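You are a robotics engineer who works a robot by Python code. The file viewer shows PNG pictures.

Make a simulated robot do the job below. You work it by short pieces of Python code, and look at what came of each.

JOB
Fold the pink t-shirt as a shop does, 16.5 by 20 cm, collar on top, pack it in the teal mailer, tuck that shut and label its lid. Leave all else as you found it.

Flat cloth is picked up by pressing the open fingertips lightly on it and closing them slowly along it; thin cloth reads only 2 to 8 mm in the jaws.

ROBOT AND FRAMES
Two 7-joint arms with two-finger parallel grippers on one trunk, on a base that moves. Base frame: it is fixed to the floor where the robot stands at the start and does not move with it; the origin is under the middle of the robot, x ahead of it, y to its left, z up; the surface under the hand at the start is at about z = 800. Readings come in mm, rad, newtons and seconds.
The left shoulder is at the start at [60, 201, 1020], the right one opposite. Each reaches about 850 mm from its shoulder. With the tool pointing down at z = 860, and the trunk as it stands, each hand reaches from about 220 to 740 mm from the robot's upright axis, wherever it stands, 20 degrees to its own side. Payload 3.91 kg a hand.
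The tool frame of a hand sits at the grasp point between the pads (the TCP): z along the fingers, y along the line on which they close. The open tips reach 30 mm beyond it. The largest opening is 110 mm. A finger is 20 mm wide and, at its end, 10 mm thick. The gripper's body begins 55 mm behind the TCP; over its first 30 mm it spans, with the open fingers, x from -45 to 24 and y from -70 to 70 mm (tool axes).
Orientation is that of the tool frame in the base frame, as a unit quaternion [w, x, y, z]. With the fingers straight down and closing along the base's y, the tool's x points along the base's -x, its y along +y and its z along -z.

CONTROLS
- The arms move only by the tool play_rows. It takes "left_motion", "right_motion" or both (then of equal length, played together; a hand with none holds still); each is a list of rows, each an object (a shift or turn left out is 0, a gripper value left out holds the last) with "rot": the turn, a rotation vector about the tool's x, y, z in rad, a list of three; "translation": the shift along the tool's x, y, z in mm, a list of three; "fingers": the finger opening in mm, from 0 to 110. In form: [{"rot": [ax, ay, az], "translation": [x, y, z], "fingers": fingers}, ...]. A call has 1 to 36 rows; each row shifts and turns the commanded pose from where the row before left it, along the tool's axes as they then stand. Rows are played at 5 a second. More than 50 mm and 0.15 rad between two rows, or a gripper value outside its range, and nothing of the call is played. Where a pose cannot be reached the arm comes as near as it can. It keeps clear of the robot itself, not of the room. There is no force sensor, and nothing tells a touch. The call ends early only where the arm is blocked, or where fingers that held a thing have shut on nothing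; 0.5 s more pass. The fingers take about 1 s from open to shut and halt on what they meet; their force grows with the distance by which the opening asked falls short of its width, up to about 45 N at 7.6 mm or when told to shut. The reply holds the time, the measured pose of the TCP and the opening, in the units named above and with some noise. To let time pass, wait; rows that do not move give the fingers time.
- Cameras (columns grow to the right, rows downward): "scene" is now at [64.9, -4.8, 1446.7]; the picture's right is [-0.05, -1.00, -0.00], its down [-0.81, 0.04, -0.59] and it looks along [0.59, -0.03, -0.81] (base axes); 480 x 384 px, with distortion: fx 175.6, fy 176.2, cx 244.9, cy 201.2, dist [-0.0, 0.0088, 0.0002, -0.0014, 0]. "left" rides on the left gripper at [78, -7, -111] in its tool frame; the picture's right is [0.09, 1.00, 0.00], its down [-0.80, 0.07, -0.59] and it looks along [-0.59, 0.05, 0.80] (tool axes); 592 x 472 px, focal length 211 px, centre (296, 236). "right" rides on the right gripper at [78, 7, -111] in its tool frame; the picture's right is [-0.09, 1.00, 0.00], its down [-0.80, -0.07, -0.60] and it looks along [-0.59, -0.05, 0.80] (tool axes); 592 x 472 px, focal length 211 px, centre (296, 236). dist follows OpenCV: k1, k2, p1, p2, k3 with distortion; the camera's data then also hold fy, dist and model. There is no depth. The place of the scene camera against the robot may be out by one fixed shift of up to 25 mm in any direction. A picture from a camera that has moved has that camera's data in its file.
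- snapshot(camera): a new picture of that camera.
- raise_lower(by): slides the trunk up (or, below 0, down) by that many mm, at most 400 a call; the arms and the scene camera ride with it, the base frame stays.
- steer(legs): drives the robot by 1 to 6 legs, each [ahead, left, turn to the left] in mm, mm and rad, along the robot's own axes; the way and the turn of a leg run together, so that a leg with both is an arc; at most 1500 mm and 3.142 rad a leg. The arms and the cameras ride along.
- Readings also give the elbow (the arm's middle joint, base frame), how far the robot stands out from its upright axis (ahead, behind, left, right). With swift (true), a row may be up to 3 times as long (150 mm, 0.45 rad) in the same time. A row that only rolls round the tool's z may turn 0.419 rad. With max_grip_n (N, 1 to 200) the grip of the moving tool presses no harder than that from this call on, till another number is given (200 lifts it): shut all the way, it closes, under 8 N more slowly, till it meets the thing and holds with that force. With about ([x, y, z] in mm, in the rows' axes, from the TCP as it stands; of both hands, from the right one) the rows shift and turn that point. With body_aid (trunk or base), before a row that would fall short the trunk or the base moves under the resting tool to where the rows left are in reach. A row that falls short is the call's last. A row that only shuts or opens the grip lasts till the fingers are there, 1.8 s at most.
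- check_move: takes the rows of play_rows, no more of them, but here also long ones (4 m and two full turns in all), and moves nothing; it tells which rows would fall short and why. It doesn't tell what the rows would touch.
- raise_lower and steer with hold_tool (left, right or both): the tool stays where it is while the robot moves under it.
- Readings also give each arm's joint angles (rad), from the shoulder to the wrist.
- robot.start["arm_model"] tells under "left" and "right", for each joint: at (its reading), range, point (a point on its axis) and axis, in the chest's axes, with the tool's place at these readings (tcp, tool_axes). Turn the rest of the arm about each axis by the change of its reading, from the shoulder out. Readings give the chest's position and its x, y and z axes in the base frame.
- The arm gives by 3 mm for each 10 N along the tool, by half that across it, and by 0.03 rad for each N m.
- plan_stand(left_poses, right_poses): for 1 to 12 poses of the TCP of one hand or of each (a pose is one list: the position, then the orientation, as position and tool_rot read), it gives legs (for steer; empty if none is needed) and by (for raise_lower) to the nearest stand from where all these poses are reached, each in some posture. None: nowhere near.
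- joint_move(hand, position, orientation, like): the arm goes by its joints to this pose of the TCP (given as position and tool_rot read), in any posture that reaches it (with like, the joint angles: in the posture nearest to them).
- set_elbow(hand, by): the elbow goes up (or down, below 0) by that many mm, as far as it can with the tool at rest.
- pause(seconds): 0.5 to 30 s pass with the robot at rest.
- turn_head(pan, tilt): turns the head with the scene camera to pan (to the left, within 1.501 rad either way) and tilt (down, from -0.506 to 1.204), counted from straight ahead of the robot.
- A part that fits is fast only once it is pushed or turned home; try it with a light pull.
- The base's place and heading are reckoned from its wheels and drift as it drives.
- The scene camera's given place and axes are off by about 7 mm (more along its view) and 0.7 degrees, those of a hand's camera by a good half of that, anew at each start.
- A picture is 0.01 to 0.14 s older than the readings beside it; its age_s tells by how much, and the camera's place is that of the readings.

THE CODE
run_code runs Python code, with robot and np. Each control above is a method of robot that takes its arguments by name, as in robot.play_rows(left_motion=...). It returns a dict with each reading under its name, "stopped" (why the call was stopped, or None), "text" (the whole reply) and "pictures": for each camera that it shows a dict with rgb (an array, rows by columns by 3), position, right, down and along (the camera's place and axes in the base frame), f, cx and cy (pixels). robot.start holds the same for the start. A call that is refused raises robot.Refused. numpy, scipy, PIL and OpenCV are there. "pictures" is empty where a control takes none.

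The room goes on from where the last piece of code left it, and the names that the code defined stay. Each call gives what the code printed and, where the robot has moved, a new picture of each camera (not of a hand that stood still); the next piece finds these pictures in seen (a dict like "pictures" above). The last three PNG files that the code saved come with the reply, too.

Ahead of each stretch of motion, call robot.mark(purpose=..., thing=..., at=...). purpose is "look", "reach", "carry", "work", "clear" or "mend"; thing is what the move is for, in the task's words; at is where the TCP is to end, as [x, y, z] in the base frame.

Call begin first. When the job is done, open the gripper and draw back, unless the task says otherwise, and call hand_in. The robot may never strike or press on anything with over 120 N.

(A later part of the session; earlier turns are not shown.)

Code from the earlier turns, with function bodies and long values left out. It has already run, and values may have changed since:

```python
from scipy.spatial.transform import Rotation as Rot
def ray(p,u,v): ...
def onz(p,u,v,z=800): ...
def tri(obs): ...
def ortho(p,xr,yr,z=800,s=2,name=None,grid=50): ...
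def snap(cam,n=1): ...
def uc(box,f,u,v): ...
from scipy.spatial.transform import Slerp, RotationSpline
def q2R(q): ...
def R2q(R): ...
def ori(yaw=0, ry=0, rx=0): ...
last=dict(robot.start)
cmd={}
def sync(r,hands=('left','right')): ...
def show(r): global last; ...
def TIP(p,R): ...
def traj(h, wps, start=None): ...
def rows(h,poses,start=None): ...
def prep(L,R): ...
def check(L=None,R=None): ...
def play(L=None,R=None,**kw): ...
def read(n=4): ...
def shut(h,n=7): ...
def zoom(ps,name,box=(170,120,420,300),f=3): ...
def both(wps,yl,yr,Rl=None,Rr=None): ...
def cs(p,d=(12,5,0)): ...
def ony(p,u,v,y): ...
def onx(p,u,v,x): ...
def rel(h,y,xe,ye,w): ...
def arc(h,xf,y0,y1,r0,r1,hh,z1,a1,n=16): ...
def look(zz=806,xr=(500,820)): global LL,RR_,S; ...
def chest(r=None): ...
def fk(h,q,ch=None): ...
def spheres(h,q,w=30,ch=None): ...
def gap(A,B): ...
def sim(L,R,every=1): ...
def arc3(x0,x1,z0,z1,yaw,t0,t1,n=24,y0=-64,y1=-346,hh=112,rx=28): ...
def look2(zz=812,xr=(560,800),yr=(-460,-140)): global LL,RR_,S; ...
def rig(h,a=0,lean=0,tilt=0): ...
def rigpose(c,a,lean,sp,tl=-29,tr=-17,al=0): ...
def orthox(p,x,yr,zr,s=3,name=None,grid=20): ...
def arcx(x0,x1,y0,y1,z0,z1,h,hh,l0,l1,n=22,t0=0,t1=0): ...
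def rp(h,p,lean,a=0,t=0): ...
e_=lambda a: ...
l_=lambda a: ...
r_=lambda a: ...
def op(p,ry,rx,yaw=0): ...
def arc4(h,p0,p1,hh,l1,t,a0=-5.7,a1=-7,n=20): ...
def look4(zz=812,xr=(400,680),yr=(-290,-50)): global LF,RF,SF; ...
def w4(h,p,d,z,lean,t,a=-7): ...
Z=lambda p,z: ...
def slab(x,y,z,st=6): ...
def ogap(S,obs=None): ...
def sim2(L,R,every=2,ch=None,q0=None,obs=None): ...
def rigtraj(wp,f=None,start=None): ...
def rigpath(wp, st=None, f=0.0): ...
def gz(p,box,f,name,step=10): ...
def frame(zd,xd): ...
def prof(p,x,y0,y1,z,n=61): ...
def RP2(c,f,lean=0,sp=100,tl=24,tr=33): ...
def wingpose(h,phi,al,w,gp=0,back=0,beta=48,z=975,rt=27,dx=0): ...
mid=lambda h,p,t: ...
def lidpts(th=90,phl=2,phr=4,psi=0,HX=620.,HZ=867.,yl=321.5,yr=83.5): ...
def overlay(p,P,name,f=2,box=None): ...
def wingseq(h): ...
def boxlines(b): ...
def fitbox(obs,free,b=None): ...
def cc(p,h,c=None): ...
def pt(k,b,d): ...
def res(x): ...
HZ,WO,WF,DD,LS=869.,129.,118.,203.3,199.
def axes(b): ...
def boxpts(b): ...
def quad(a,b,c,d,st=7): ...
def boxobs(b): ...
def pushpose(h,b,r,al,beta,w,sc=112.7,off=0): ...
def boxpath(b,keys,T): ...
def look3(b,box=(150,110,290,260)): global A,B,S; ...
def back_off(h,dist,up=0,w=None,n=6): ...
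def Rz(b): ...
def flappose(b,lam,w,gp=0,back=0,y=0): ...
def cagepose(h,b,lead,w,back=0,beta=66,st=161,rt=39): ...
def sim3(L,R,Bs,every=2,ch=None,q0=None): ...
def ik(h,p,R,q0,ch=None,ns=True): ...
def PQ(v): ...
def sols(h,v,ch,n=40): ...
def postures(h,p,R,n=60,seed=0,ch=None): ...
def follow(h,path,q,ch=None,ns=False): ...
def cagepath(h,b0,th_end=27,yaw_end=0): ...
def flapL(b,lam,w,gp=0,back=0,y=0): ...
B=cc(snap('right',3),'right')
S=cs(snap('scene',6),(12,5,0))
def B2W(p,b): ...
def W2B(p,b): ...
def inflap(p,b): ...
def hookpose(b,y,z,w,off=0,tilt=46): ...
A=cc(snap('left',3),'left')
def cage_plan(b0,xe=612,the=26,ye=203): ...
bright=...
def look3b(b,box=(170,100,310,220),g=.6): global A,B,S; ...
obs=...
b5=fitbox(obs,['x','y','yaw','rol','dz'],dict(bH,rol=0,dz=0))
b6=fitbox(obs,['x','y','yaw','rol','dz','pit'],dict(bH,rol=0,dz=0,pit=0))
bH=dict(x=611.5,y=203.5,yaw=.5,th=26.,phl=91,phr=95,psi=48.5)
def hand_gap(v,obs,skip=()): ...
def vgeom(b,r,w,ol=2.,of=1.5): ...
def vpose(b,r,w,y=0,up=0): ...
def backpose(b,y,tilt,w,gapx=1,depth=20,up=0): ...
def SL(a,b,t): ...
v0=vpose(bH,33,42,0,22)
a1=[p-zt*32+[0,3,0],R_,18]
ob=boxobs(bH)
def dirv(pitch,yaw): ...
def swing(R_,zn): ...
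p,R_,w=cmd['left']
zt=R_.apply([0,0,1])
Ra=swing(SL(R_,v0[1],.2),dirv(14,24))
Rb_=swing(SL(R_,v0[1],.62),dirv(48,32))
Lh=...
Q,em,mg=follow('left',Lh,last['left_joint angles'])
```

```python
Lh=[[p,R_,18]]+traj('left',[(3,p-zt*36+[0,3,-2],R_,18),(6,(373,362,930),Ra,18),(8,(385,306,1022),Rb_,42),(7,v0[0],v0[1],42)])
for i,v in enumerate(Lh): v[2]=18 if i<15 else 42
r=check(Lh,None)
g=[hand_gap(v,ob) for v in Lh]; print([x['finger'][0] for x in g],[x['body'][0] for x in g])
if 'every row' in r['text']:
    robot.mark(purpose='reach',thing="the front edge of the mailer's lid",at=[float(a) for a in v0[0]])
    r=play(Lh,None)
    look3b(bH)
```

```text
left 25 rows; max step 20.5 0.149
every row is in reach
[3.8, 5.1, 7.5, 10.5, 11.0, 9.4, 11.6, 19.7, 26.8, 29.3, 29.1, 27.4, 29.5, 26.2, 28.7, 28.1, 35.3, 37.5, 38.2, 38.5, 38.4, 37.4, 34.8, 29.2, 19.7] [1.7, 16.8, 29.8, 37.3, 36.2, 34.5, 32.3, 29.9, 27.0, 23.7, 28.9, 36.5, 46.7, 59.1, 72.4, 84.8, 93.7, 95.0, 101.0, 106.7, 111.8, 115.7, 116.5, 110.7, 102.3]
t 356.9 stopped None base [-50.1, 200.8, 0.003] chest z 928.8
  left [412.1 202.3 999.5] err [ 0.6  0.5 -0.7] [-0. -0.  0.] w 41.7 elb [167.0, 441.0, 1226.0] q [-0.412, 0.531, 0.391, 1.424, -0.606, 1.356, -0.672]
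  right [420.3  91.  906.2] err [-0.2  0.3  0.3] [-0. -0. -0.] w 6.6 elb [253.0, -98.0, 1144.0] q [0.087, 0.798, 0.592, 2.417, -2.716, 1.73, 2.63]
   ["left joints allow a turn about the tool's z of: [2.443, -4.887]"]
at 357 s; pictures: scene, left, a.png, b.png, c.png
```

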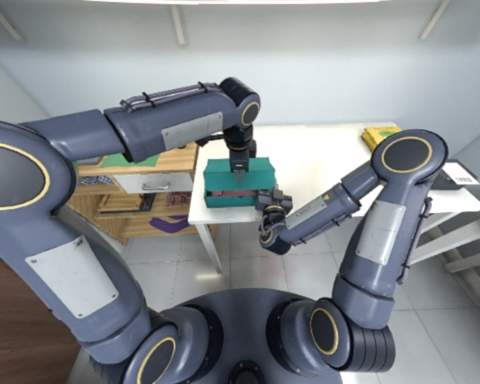

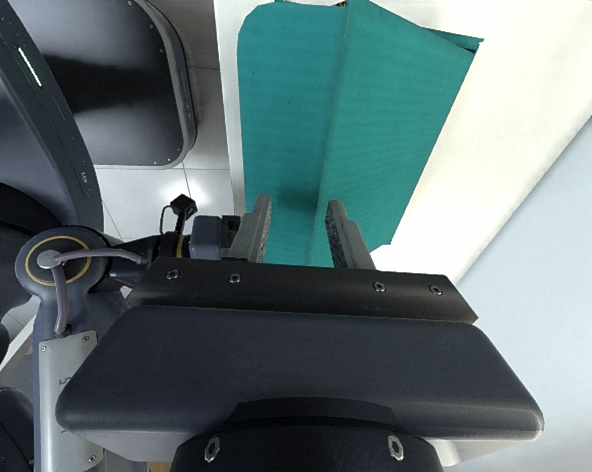

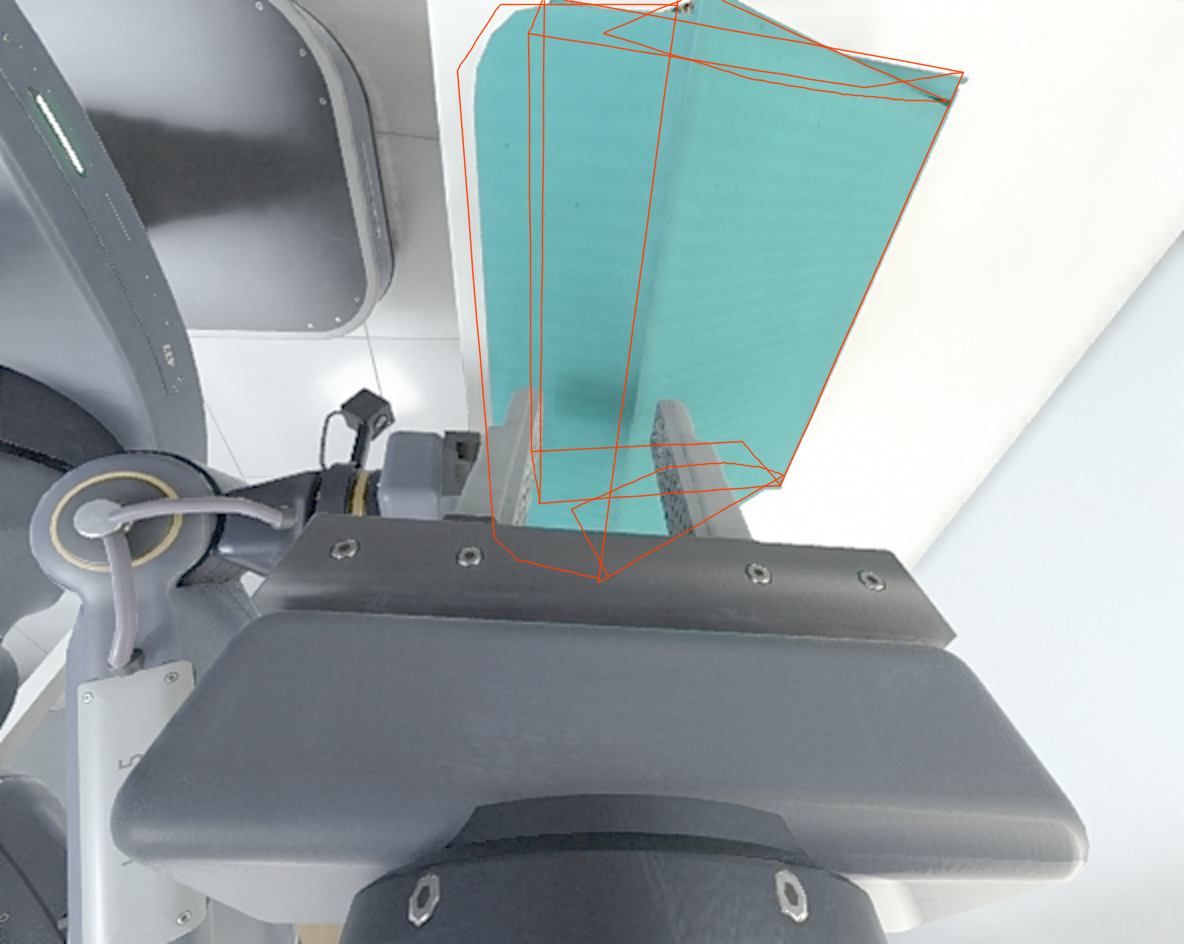

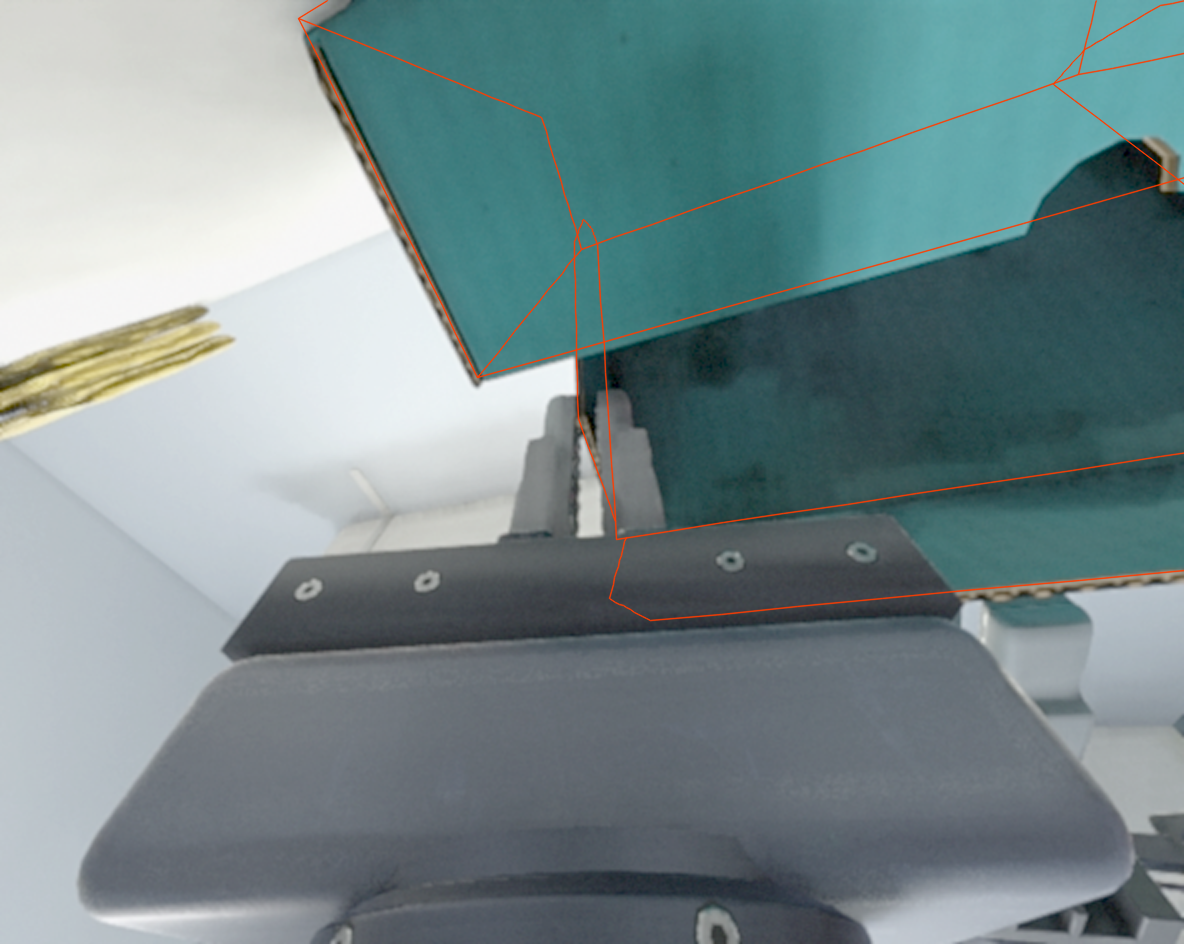

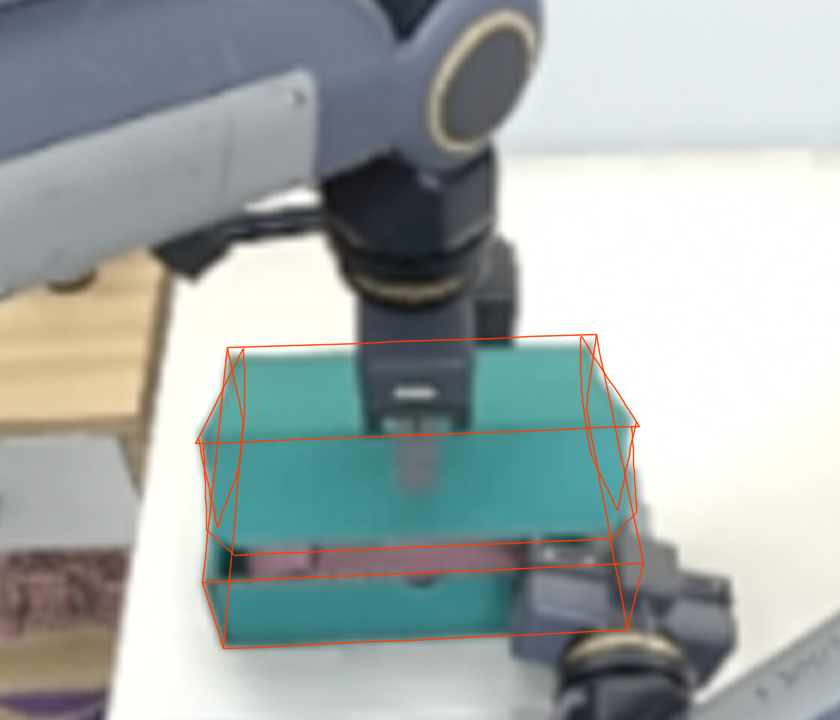

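```python
gz(A,(220,0,500,260),4,'a.png',20); gz(bright(B),(300,180,592,330),4,'b.png',20)
def lineY(pts,b):
    # points (pic,u,v) on a line parallel to the box's Y: intersect in the box's x-z plane
    M=[];c=[]
    for p_,u,v in pts:
        o=W2B(p_['position'],b); d=Rz(b).inv().apply(ray(p_,u,v)); n_=np.array([d[2],-d[0]]); n_/=np.linalg.norm(n_); M.append(n_); c.append(n_@o[[0,2]])
    x=np.linalg.lstsq(np.array(M),np.array(c),rcond=None)[0]; return x.round(1),(np.array(M)@x-c).round(1)
```

```text
at 357 s; pictures: a.png, b.png
```

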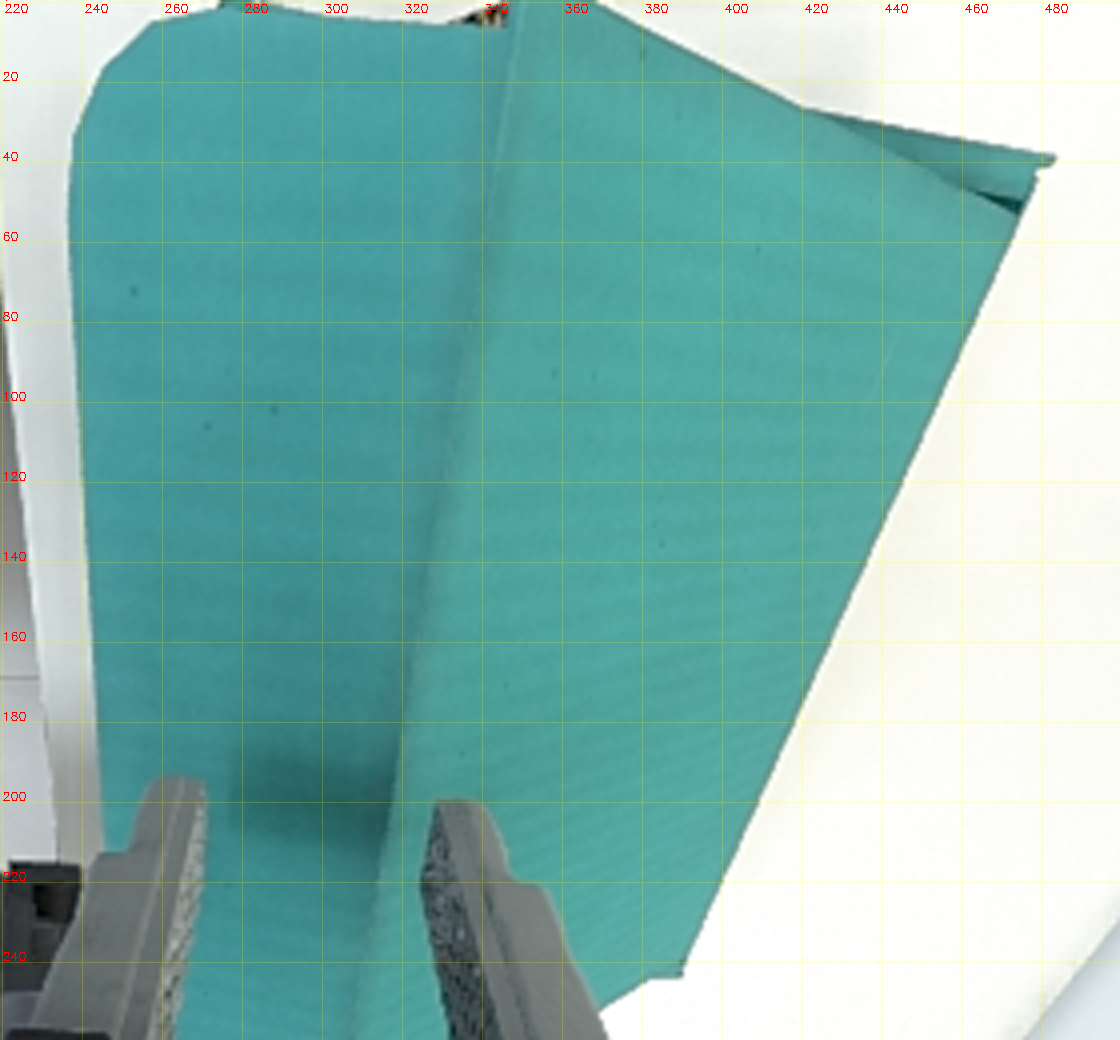

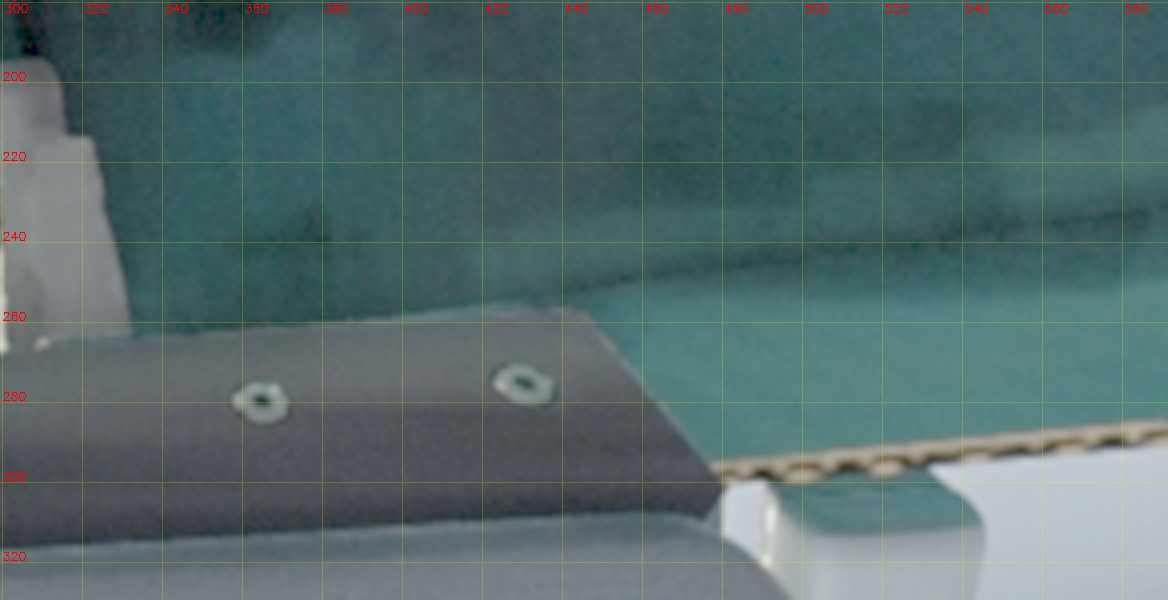

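```python
print('tip',lineY([(A,238,80),(A,245,205),(B,490,299.5),(B,585,288.5)],bH))
print('fold',lineY([(A,344,40),(A,320,180),(B,460,250),(B,585,233)],bH))
print('model',[ (k,W2B(boxpts(bH)[k],bH).round(1)) for k in('f2L','lidL')])
for u,v in[(474,53),(440,128),(390,241)]: print('hinge',W2B(onz(A,u,v,870),bH).round(1))
for u,v in[(484,38),(390,243.5),(420,26)]: print('rim',W2B(onz(A,u,v,869),bH).round(1))
for k,(u,v) in dict(a=(344,40),b=(320,180)).items(): print('fold z',W2B(onz(A,u,v,959),bH).round(1))
for u,v in[(238,80),(245,205)]: print('tip z',W2B(onz(A,u,v,936),bH).round(1))
obs=[(B,'ftR',239,192,1),(B,'fbR',153,17,.6),(A,'btL',482,38,1),(A,'btR',390,243.5,1)]
b4=fitbox(obs,['x','y','yaw'],bH)
```

```text
tip (array([-232.6,   71.5]), array([ 0.5, -0.5,  0.5, -0.5]))
fold (array([-175.7,   94.5]), array([ 0.6, -0.6, -0.4,  0.4]))
model [('f2L', array([-236.1,   98. ,   63.5])), ('lidL', array([-178.9,  118. ,   87.2]))]
hinge [  1.2 115.9   1. ]
hinge [ 0.1 47.2  1. ]
hinge [  -0.3 -125.6    1. ]
rim [  6.  127.7   0. ]
rim [   2.9 -132.1    0. ]
rim [-68.3 128.    0. ]
fold z [-173.4   99.7   90. ]
fold z [-174.7   18.8   90. ]
tip z [-232.1   76.7   67. ]
tip z [-233.2  -13.9   67. ]
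{'x': 613.9, 'y': 201.9, 'yaw': 0.4, 'th': 26.0, 'phl': 91.0, 'phr': 95.0, 'psi': 48.5}
ftR(-1.4,-4.7) fbR(-1.8,-2.8) btL(0.2,0.3) btR(0.7,-0.7)
at 357 s; pictures: none, as the robot has not moved
```

```python
bH=dict(x=612.5,y=202.5,yaw=.4,th=27.3,phl=91,phr=92,psi=50)
ob=boxobs(bH)
v1=vpose(dict(bH,th=27),33,42)
Lv=traj('left',[(4,v1[0],v1[1],42)])
p,R_,w=cmd['right']; zt=R_.apply([0,0,1])
k1=backpose(bH,-30,12,84,1.5,22); k0=backpose(bH,-30,12,84,9,22,42)
Ra=swing(SL(R_,k1[1],.18),dirv(16,-22)); Rb_=swing(SL(R_,k1[1],.62),dirv(52,-22))
Rh=[[p,R_,18]]+traj('right',[(3,p-zt*36+[0,-3,-2],R_,18),(5,(376,40,925),Ra,18),(6,(480,10,985),Rb_,84),(6,(600,105,965),SL(Rb_,k1[1],.8),84),(4,k0[0],k0[1],84),(4,k1[0],k1[1],84)])
for i,v in enumerate(Rh): v[2]=18 if i<14 else 84
LL=Lv+[Lv[-1]]*len(Rh); RR=[list(cmd['right'])]*4+Rh
r=check(LL,RR)
g=[hand_gap(v,ob) for v in Rh]; print([x['finger'][0] for x in g],[x['body'][0] for x in g])
Bt=boxpath(bH,[dict(th=27,psi=50),dict(th=25.5,psi=85),dict(th=20,psi=107),dict(th=12.5,psi=103)],[0,6,12,17])
Lt=[vpose(b,33,42) for b in Bt]
q=sim3(LL+Lt,RR+[RR[-1]]*len(Lt),[bH]*len(LL)+Bt,3)
for b,v in zip(Bt,Lt):
    P=boxpts(b); print(round(b['th'],1),round(b['psi']),'tip',W2B(P['f2L'],b)[[0,2]].round(1),'beta',round(np.degrees(np.arcsin(-v[1].apply([0,0,1])[2]))),hand_gap(v,boxobs(b),('lid','flap')))
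```

```text
left 33 rows; max step 5.0 0.0
right 33 rows; max step 30.4 0.115
every row is in reach
[3.3, 4.6, 9.6, 14.7, 13.6, 10.8, 14.1, 24.5, 31.7, 36.0, 40.0, 39.1, 39.0, 47.7, 34.5, 34.9, 35.0, 40.8, 46.4, 49.8, 50.3, 47.0, 39.8, 30.5, 20.4, 11.0, 6.3, 4.4, 2.4] [5.3, 20.7, 33.7, 40.9, 38.7, 36.0, 33.0, 29.6, 26.0, 24.9, 20.9, 28.0, 35.2, 39.1, 45.7, 55.7, 67.7, 64.5, 64.9, 71.8, 80.4, 80.3, 76.5, 70.4, 63.9, 54.7, 45.6, 36.8, 27.9]
0 (45, 'finger', 'body') L (95, 'body', 'flap') (13, 'flap') R (9, 'body', 'flap') (-5, 'rwing') e 0.0 0.0 [ 1.4 -0.6  1.4 -0.6] [ 2.4 -2.7  1.7  2.6] top 0
3 (45, 'finger', 'body') L (80, 'body', 'lid') (2, 'flap') R (9, 'body', 'flap') (-5, 'rwing') e 0.0 0.0 [ 1.4 -0.7  1.4 -0.6] [ 2.4 -2.7  1.7  2.6] top 0
6 (64, 'finger', 'body') L (80, 'body', 'lid') (2, 'flap') R (36, 'body', 'flap') (12, 'rwing') e 0.0 0.0 [ 1.4 -0.8  1.4 -0.5] [ 2.5 -2.7  1.8  2.6] top 0
9 (63, 'body', 'body') L (80, 'body', 'lid') (2, 'flap') R (41, 'body', 'flap') (16, 'flap') e 0.0 0.0 [ 1.4 -0.8  1.4 -0.5] [ 2.5 -2.4  1.8  2.6] top 0
12 (58, 'body', 'body') L (80, 'body', 'lid') (2, 'flap') R (31, 'body', 'flap') (35, 'flap') e 0.0 0.0 [ 1.4 -0.9  1.5 -0.5] [ 2.5 -2.1  1.6  2.5] top 0
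15 (57, 'body', 'body') L (80, 'body', 'lid') (2, 'flap') R (38, 'body', 'flap') (42, 'lid') e 0.0 0.0 [ 1.4 -0.9  1.5 -0.5] [ 2.2 -1.7  1.   1.8] top 0
18 (52, 'wrist', 'fore') L (80, 'body', 'lid') (2, 'flap') R (55, 'body', 'lid') (36, 'rwing') e 0.0 0.0 [ 1.4 -0.9  1.5 -0.5] [ 1.8 -1.2  1.1  1.1] top 0
21 (55, 'wrist', 'fore') L (80, 'body', 'lid') (2, 'flap') R (67, 'cam', 'lid') (45, 'lid') e 0.0 0.0 [ 1.4 -0.9  1.5 -0.5] [ 1.4 -1.1  1.3  0.8] top 0
24 (30, 'body', 'cam') L (80, 'body', 'lid') (2, 'flap') R (84, 'cam', 'lid') (54, 'lid') e 0.0 0.0 [ 1.4 -0.9  1.5 -0.5] [ 0.9 -1.1  1.5  0.6] top 1173
27 (19, 'body', 'fore') L (80, 'body', 'lid') (2, 'flap') R (74, 'cam', 'lid') (35, 'back') e 0.0 0.0 [ 1.4 -0.9  1.5 -0.5] [ 0.6 -1.1  1.6  0.6] top 1180
30 (8, 'body', 'fore') L (80, 'body', 'lid') (2, 'flap') R (49, 'cam', 'lid') (8, 'back') e 0.0 0.0 [ 1.4 -0.9  1.5 -0.5] [ 0.6 -1.2  1.5  0.6] top 1147
33 (11, 'body', 'fore') L (79, 'body', 'lid') (3, 'flap') R (32, 'cam', 'lid') (5, 'back') e 0.0 0.0 [ 1.5 -1.   1.4 -0.4] [ 0.7 -1.2  1.5  0.6] top 1127
36 (19, 'body', 'fore') L (75, 'body', 'flap') (3, 'lid') R (34, 'cam', 'lid') (5, 'back') e 0.0 0.0 [ 1.7 -1.1  1.3 -0.3] [ 0.7 -1.2  1.5  0.6] top 1127
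39 (22, 'body', 'fore') L (68, 'body', 'lid') (3, 'lid') R (37, 'cam', 'lid') (5, 'back') e 0.0 0.0 [ 1.7 -1.2  1.2 -0.2] [ 0.7 -1.2  1.5  0.6] top 1127
42 (24, 'body', 'fore') L (61, 'body', 'lid') (3, 'lid') R (43, 'cam', 'lid') (5, 'back') e 0.0 0.0 [ 1.8 -1.3  1.2 -0.2] [ 0.7 -1.3  1.5  0.6] top 1127
45 (30, 'body', 'fore') L (60, 'body', 'flap') (3, 'flap') R (51, 'cam', 'lid') (5, 'back') e 0.0 0.0 [ 1.8 -1.4  1.2 -0.1] [ 0.7 -1.3  1.5  0.6] top 1127
48 (45, 'body', 'fore') L (61, 'body', 'flap') (3, 'lid') R (57, 'body', 'lid') (5, 'back') e 0.0 0.0 [ 1.9 -1.5  1.2  0.1] [ 0.7 -1.3  1.5  0.6] top 1127
49 (51, 'body', 'fore') L (62, 'body', 'flap') (3, 'lid') R (58, 'body', 'lid') (5, 'back') e 0.0 0.0 [ 2.  -1.6  1.2  0.1] [ 0.7 -1.3  1.5  0.6] top 1127
26.9 57 tip [-231.2   59.3] beta 74 {'body': (111.5, 'body', 'rwing'), 'finger': (73.4, 'f-', 'front')}
26.8 63 tip [-227.5   52.9] beta 70 {'body': (110.7, 'body', 'rwing'), 'finger': (68.6, 'f-', 'front')}
26.5 69 tip [-223.5   46.8] beta 66 {'body': (109.7, 'body', 'rwing'), 'finger': (64.1, 'f-', 'front')}
26.2 75 tip [-219.4   41.4] beta 63 {'body': (108.6, 'body', 'rwing'), 'finger': (59.9, 'f-', 'front')}
25.9 80 tip [-215.2   36.5] beta 61 {'body': (107.3, 'body', 'rwing'), 'finger': (56.1, 'f-', 'front')}
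25.5 85 tip [-211.1   32.3] beta 60 {'body': (106.0, 'body', 'rwing'), 'finger': (52.8, 'f-', 'front')}
25.0 90 tip [-206.8   27.9] beta 59 {'body': (104.5, 'body', 'rwing'), 'finger': (49.3, 'f-', 'front')}
24.2 95 tip [-202.2   23.2] beta 58 {'body': (102.8, 'body', 'rwing'), 'finger': (45.4, 'f-', 'front')}
23.3 99 tip [-197.7   18.6] beta 57 {'body': (101.2, 'body', 'rwing'), 'finger': (41.4, 'f-', 'front')}
22.3 103 tip [-193.8   14.2] beta 57 {'body': (99.7, 'body', 'rwing'), 'finger': (37.5, 'f-', 'front')}
21.1 106 tip [-191.2   10. ] beta 57 {'body': (98.8, 'body', 'rwing'), 'finger': (33.5, 'f-', 'front')}
20.0 107 tip [-190.2    6.1] beta 56 {'body': (98.4, 'body', 'rwing'), 'finger': (29.6, 'f-', 'front')}
18.8 107 tip [-190.4    2.1] beta 55 {'body': (98.4, 'body', 'rwing'), 'finger': (25.2, 'f-', 'front')}
17.4 107 tip [-190.6   -2.5] beta 53 {'body': (98.5, 'body', 'rwing'), 'finger': (20.4, 'f-', 'front')}
15.9 106 tip [-191.1   -7.6] beta 52 {'body': (95.2, 'body', 'front'), 'finger': (15.0, 'f-', 'front')}
14.2 105 tip [-192.1  -13.1] beta 50 {'body': (91.0, 'body', 'front'), 'finger': (9.1, 'f-', 'front')}
12.5 103 tip [-193.7  -18.9] beta 47 {'body': (87.1, 'body', 'front'), 'finger': (2.9, 'f-', 'front')}
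at 357 s; pictures: scene
```

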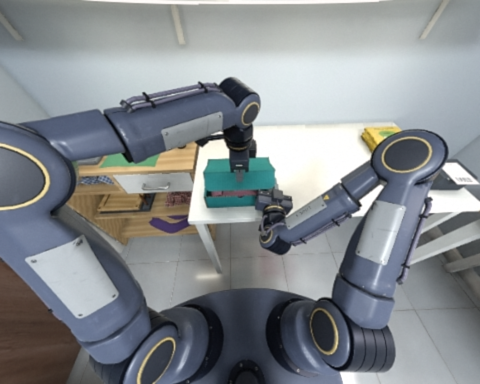

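```python
def backpose(b,y,tilt,w,gapx=1,depth=20,up=0,lean=0):
    t=np.radians(tilt); zt=np.array([np.sin(t),0,-np.cos(t)]); xt=np.array([-np.cos(t),0,-np.sin(t)]); l=np.radians(lean)
    z2=zt*np.cos(l)+np.array([0,1,0])*np.sin(l)
    R_=frame(Rz(b).apply(z2),Rz(b).apply(xt)); return [TIP(B2W(np.array([2.5+gapx,y,0])-xt*10+zt*(depth-up),b),R_),R_,w]
k1=backpose(bH,-28,9,84,1,28,0,15); k0=backpose(bH,-34,9,84,9,28,50,15)
Ra=swing(SL(R_,k1[1],.18),dirv(16,-22)); Rb_=swing(SL(R_,k1[1],.62),dirv(52,-18))
Rh=[[p,R_,18]]+traj('right',[(3,p-zt*36+[0,-3,-2],R_,18),(5,(374,38,925),Ra,18),(6,(480,5,985),Rb_,84),(6,(600,100,965),SL(Rb_,k1[1],.8),84),(4,k0[0],k0[1],84),(4,k1[0],k1[1],84)])
for i,v in enumerate(Rh): v[2]=18 if i<14 else 84
LL=Lv+[Lv[-1]]*len(Rh); RR=[list(cmd['right'])]*4+Rh
r=check(LL,RR)
g=[hand_gap(v,ob) for v in Rh]; print([x['finger'][0] for x in g],[x['body'][0] for x in g])
for sg in(-1,1): print(W2B(k1[0]+k1[1].apply([0,sg*47,30]),bH).round(1))
q=sim3(LL+Lt,RR+[RR[-1]]*len(Lt),[bH]*len(LL)+Bt,4)
```

```text
left 33 rows; max step 5.0 0.0
right 33 rows; max step 30.4 0.114
every row is in reach
[3.3, 4.6, 9.4, 14.7, 13.5, 10.7, 15.4, 26.6, 34.3, 39.0, 43.6, 43.3, 43.6, 52.5, 38.9, 39.0, 39.6, 45.0, 51.4, 55.8, 48.2, 40.5, 32.1, 22.5, 12.2, 8.0, 6.1, 4.1, 2.0] [5.3, 20.5, 33.4, 40.9, 39.3, 37.1, 34.6, 31.5, 27.9, 27.1, 23.5, 31.1, 38.4, 42.5, 49.4, 60.2, 72.9, 71.0, 71.0, 76.4, 83.4, 82.6, 79.6, 73.9, 66.6, 55.9, 45.0, 33.8, 22.4]
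[ 19.7 -73.4 -38.1]
[ 15.9  17.4 -14.1]
0 (45, 'finger', 'body') L (95, 'body', 'flap') (13, 'flap') R (9, 'body', 'flap') (-5, 'rwing') e 0.0 0.0 [ 1.4 -0.6  1.4 -0.6] [ 2.4 -2.7  1.7  2.6] top 0
4 (45, 'finger', 'body') L (80, 'body', 'lid') (2, 'flap') R (9, 'body', 'flap') (1, 'rwing') e 0.0 0.0 [ 1.4 -0.8  1.4 -0.6] [ 2.4 -2.7  1.7  2.6] top 0
8 (67, 'body', 'body') L (80, 'body', 'lid') (2, 'flap') R (43, 'body', 'flap') (16, 'flap') e 0.0 0.0 [ 1.4 -0.8  1.4 -0.5] [ 2.5 -2.5  1.8  2.6] top 0
12 (60, 'body', 'body') L (80, 'body', 'lid') (2, 'flap') R (33, 'body', 'flap') (37, 'flap') e 0.0 0.0 [ 1.4 -0.9  1.5 -0.5] [ 2.5 -2.1  1.6  2.5] top 0
16 (67, 'body', 'body') L (80, 'body', 'lid') (2, 'flap') R (48, 'body', 'flap') (49, 'lid') e 0.0 0.0 [ 1.4 -0.9  1.5 -0.5] [ 2.1 -1.5  0.9  1.6] top 0
20 (67, 'body', 'body') L (80, 'body', 'lid') (2, 'flap') R (80, 'body', 'rwing') (44, 'rwing') e 0.0 0.0 [ 1.4 -0.9  1.5 -0.5] [ 1.5 -1.1  1.1  0.9] top 0
24 (58, 'body', 'cam') L (80, 'body', 'lid') (2, 'flap') R (88, 'cam', 'lid') (53, 'lid') e 0.0 0.0 [ 1.4 -0.9  1.5 -0.5] [ 0.9 -0.9  1.4  0.5] top 1208
28 (54, 'body', 'cam') L (80, 'body', 'lid') (2, 'flap') R (73, 'cam', 'lid') (17, 'back') e 0.0 0.0 [ 1.4 -0.9  1.5 -0.5] [ 0.6 -0.9  1.5  0.4] top 1164
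32 (54, 'body', 'fore') L (80, 'body', 'lid') (2, 'flap') R (29, 'cam', 'lid') (3, 'back') e 0.0 0.0 [ 1.4 -0.9  1.5 -0.5] [ 0.7 -1.   1.4  0.5] top 1115
36 (67, 'body', 'fore') L (75, 'body', 'flap') (3, 'lid') R (32, 'cam', 'lid') (3, 'back') e 0.0 0.0 [ 1.7 -1.1  1.3 -0.3] [ 0.7 -1.   1.4  0.5] top 1115
40 (67, 'finger', 'cam') L (66, 'body', 'flap') (3, 'lid') R (34, 'body', 'lid') (3, 'back') e 0.0 0.0 [ 1.8 -1.3  1.2 -0.2] [ 0.7 -1.   1.4  0.5] top 1115
44 (69, 'finger', 'cam') L (60, 'body', 'flap') (3, 'flap') R (36, 'body', 'lid') (3, 'back') e 0.0 0.0 [ 1.8 -1.4  1.2 -0.1] [ 0.7 -1.   1.4  0.5] top 1115
48 (80, 'finger', 'cam') L (61, 'body', 'flap') (3, 'lid') R (38, 'body', 'lid') (3, 'back') e 0.0 0.0 [ 1.9 -1.5  1.2  0.1] [ 0.7 -1.   1.4  0.5] top 1115
49 (84, 'finger', 'cam') L (62, 'body', 'flap') (3, 'lid') R (38, 'body', 'lid') (3, 'back') e 0.0 0.0 [ 2.  -1.6  1.2  0.1] [ 0.7 -1.   1.4  0.5] top 1115
at 357 s; pictures: scene
```

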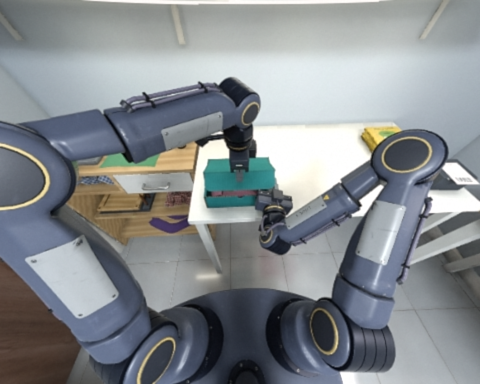

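```python
robot.mark(purpose='reach',thing="the front edge of the mailer's lid",at=[float(a) for a in v1[0]])
r=play(Lv,None)
look3b(bH,g=.8)
```

```text
t 358.0 stopped None base [-50.1, 200.8, 0.003] chest z 928.9
  left [418.6 202.  982.9] err [-0.1  0.9  1.4] [-0. -0. -0.] w 41.8 elb [173.0, 439.0, 1223.0] q [-0.4, 0.552, 0.38, 1.447, -0.62, 1.309, -0.663]
  right [420.2  91.  905.9] err [-0.3  0.3 -0. ] [-0. -0. -0.] w 6.6 elb [253.0, -98.0, 1143.0] q [0.087, 0.799, 0.59, 2.417, -2.716, 1.73, 2.63]
   ["left joints allow a turn about the tool's z of: [2.618, -4.887]"]
at 358 s; pictures: scene, left, a.png, b.png, c.png
```

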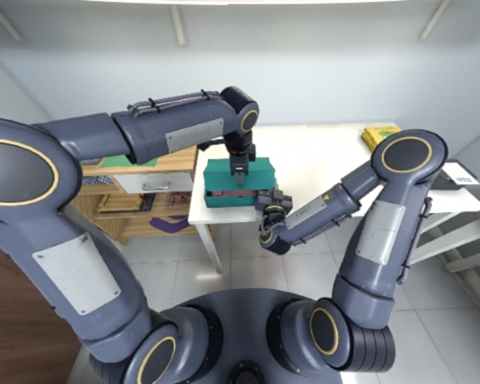

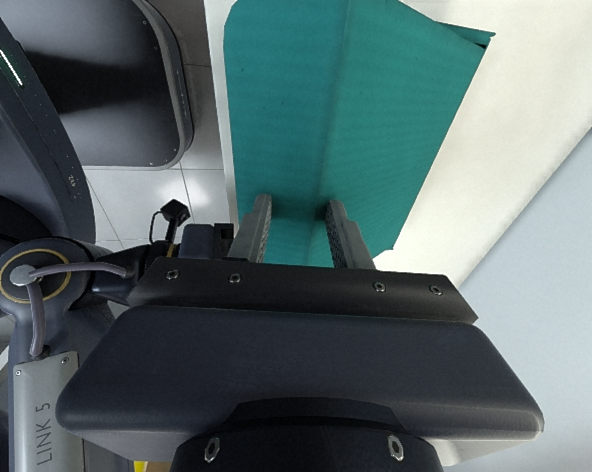

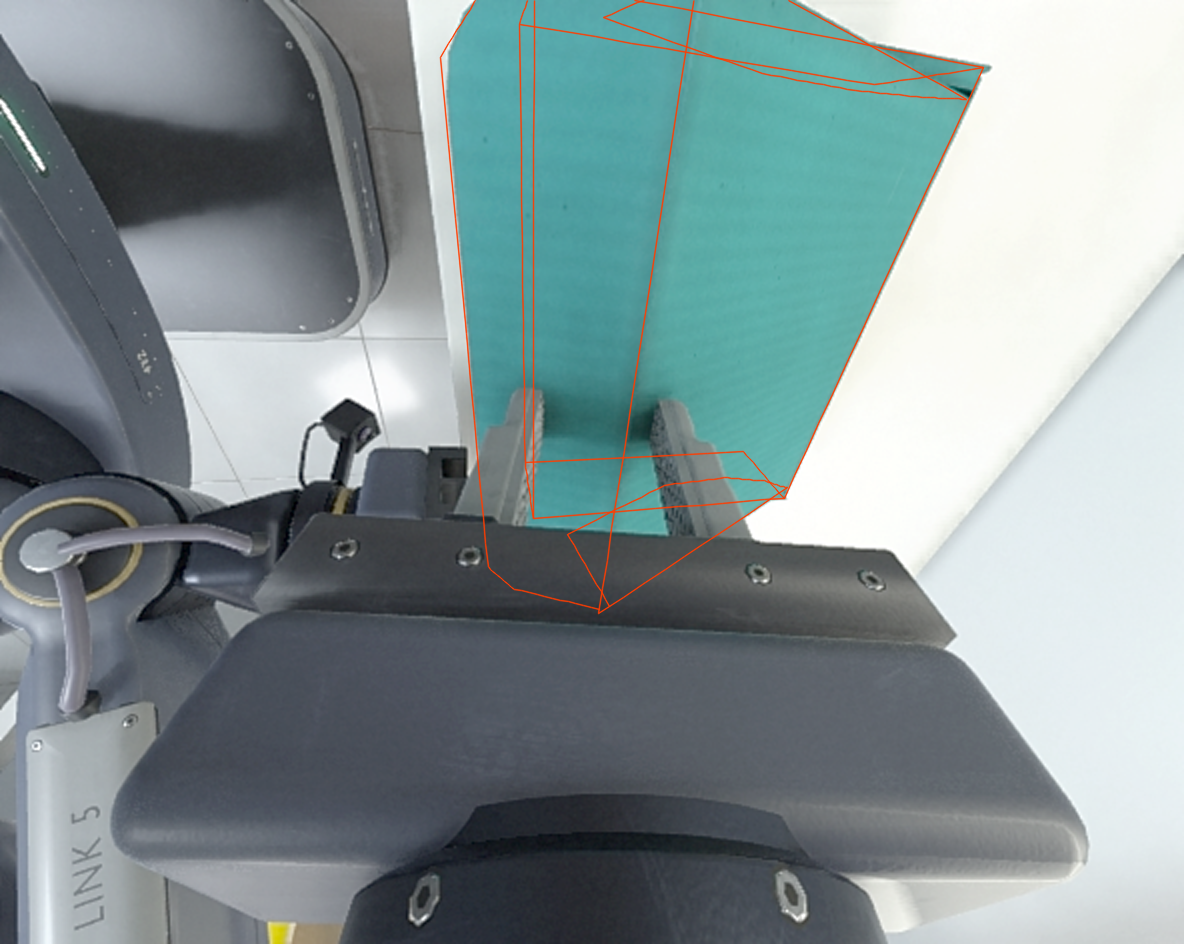

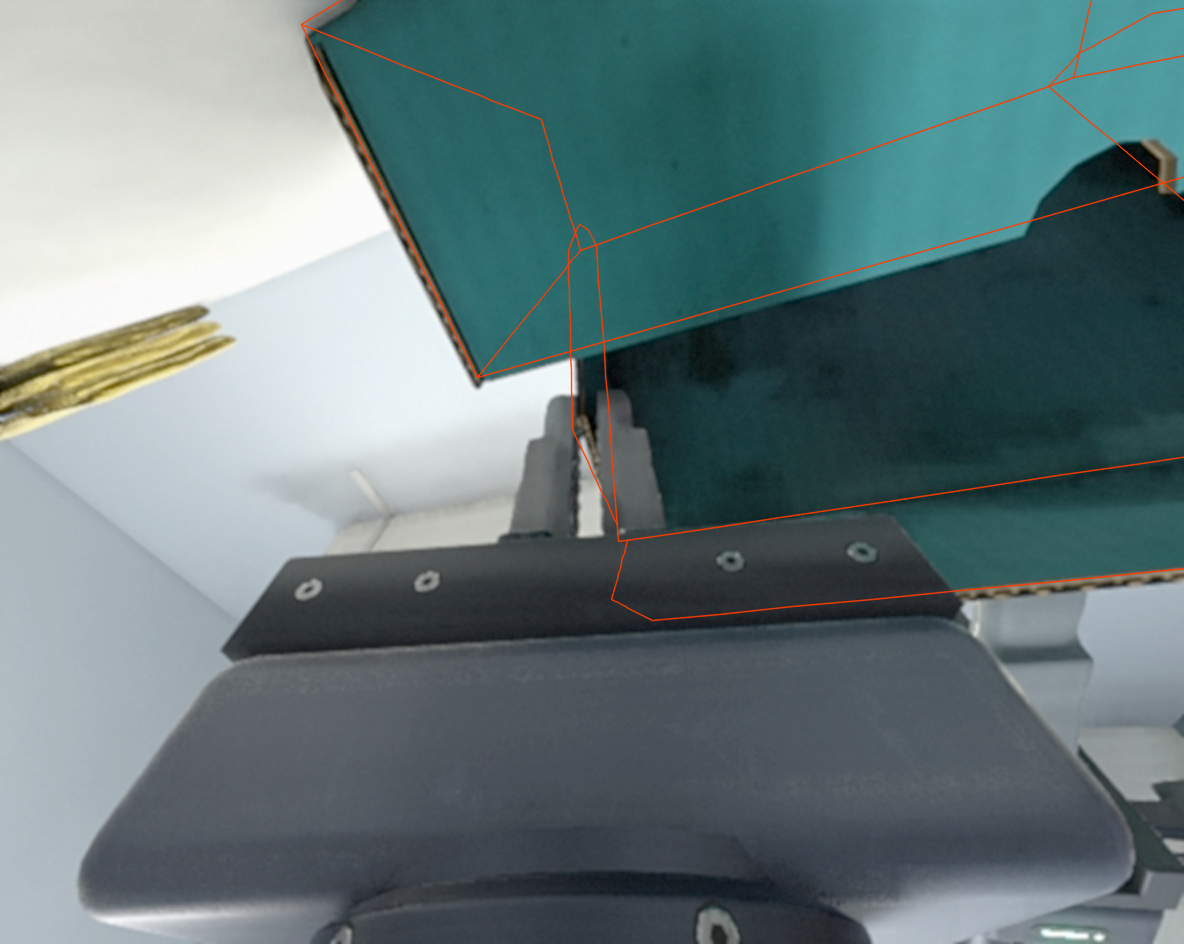

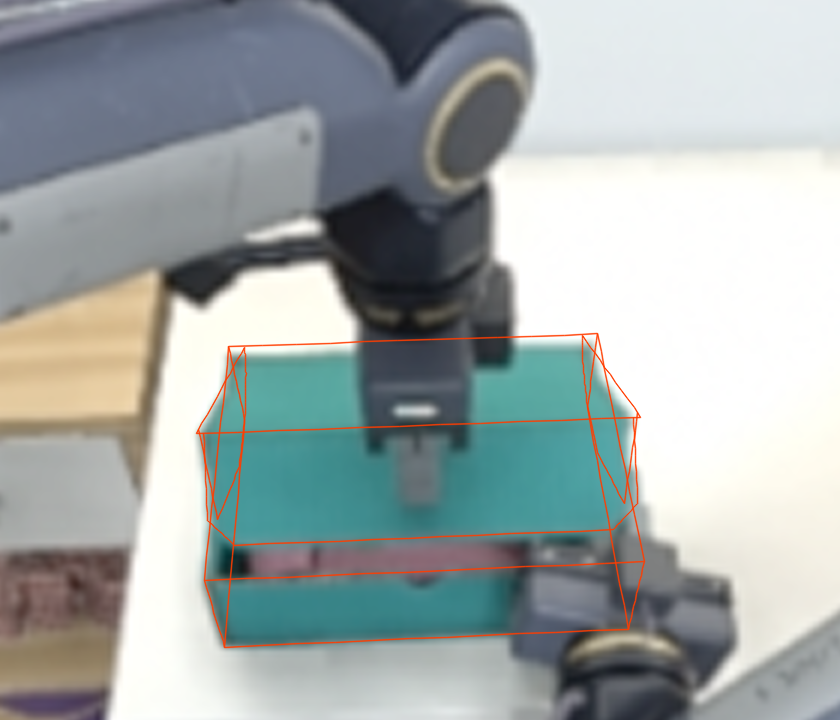

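```python
robot.mark(purpose='reach',thing="the mailer's back wall, to steady it",at=[float(a) for a in k1[0]])
r=play(None,Rh[:25])
look3b(bH,g=.8)
```

```text
t 363.9 stopped None base [-50.1, 200.8, 0.003] chest z 929.9
  left [419.  202.  982.1] err [0.3 0.9 0.6] [-0. -0. -0.] w 41.8 elb [174.0, 439.0, 1224.0] q [-0.4, 0.553, 0.38, 1.45, -0.62, 1.306, -0.661]
  right [625.9 161.8 921.6] err [-0.3  1.   0.7] [ 0.  0. -0.] w 83.6 elb [322.0, -34.0, 1060.0] q [-0.033, 1.162, 0.951, 0.607, -0.993, 1.503, 0.464]
   ["right joints allow a turn about the tool's z of: [2.618, -3.491]"]
at 364 s; pictures: scene, right, a.png, b.png, c.png
```

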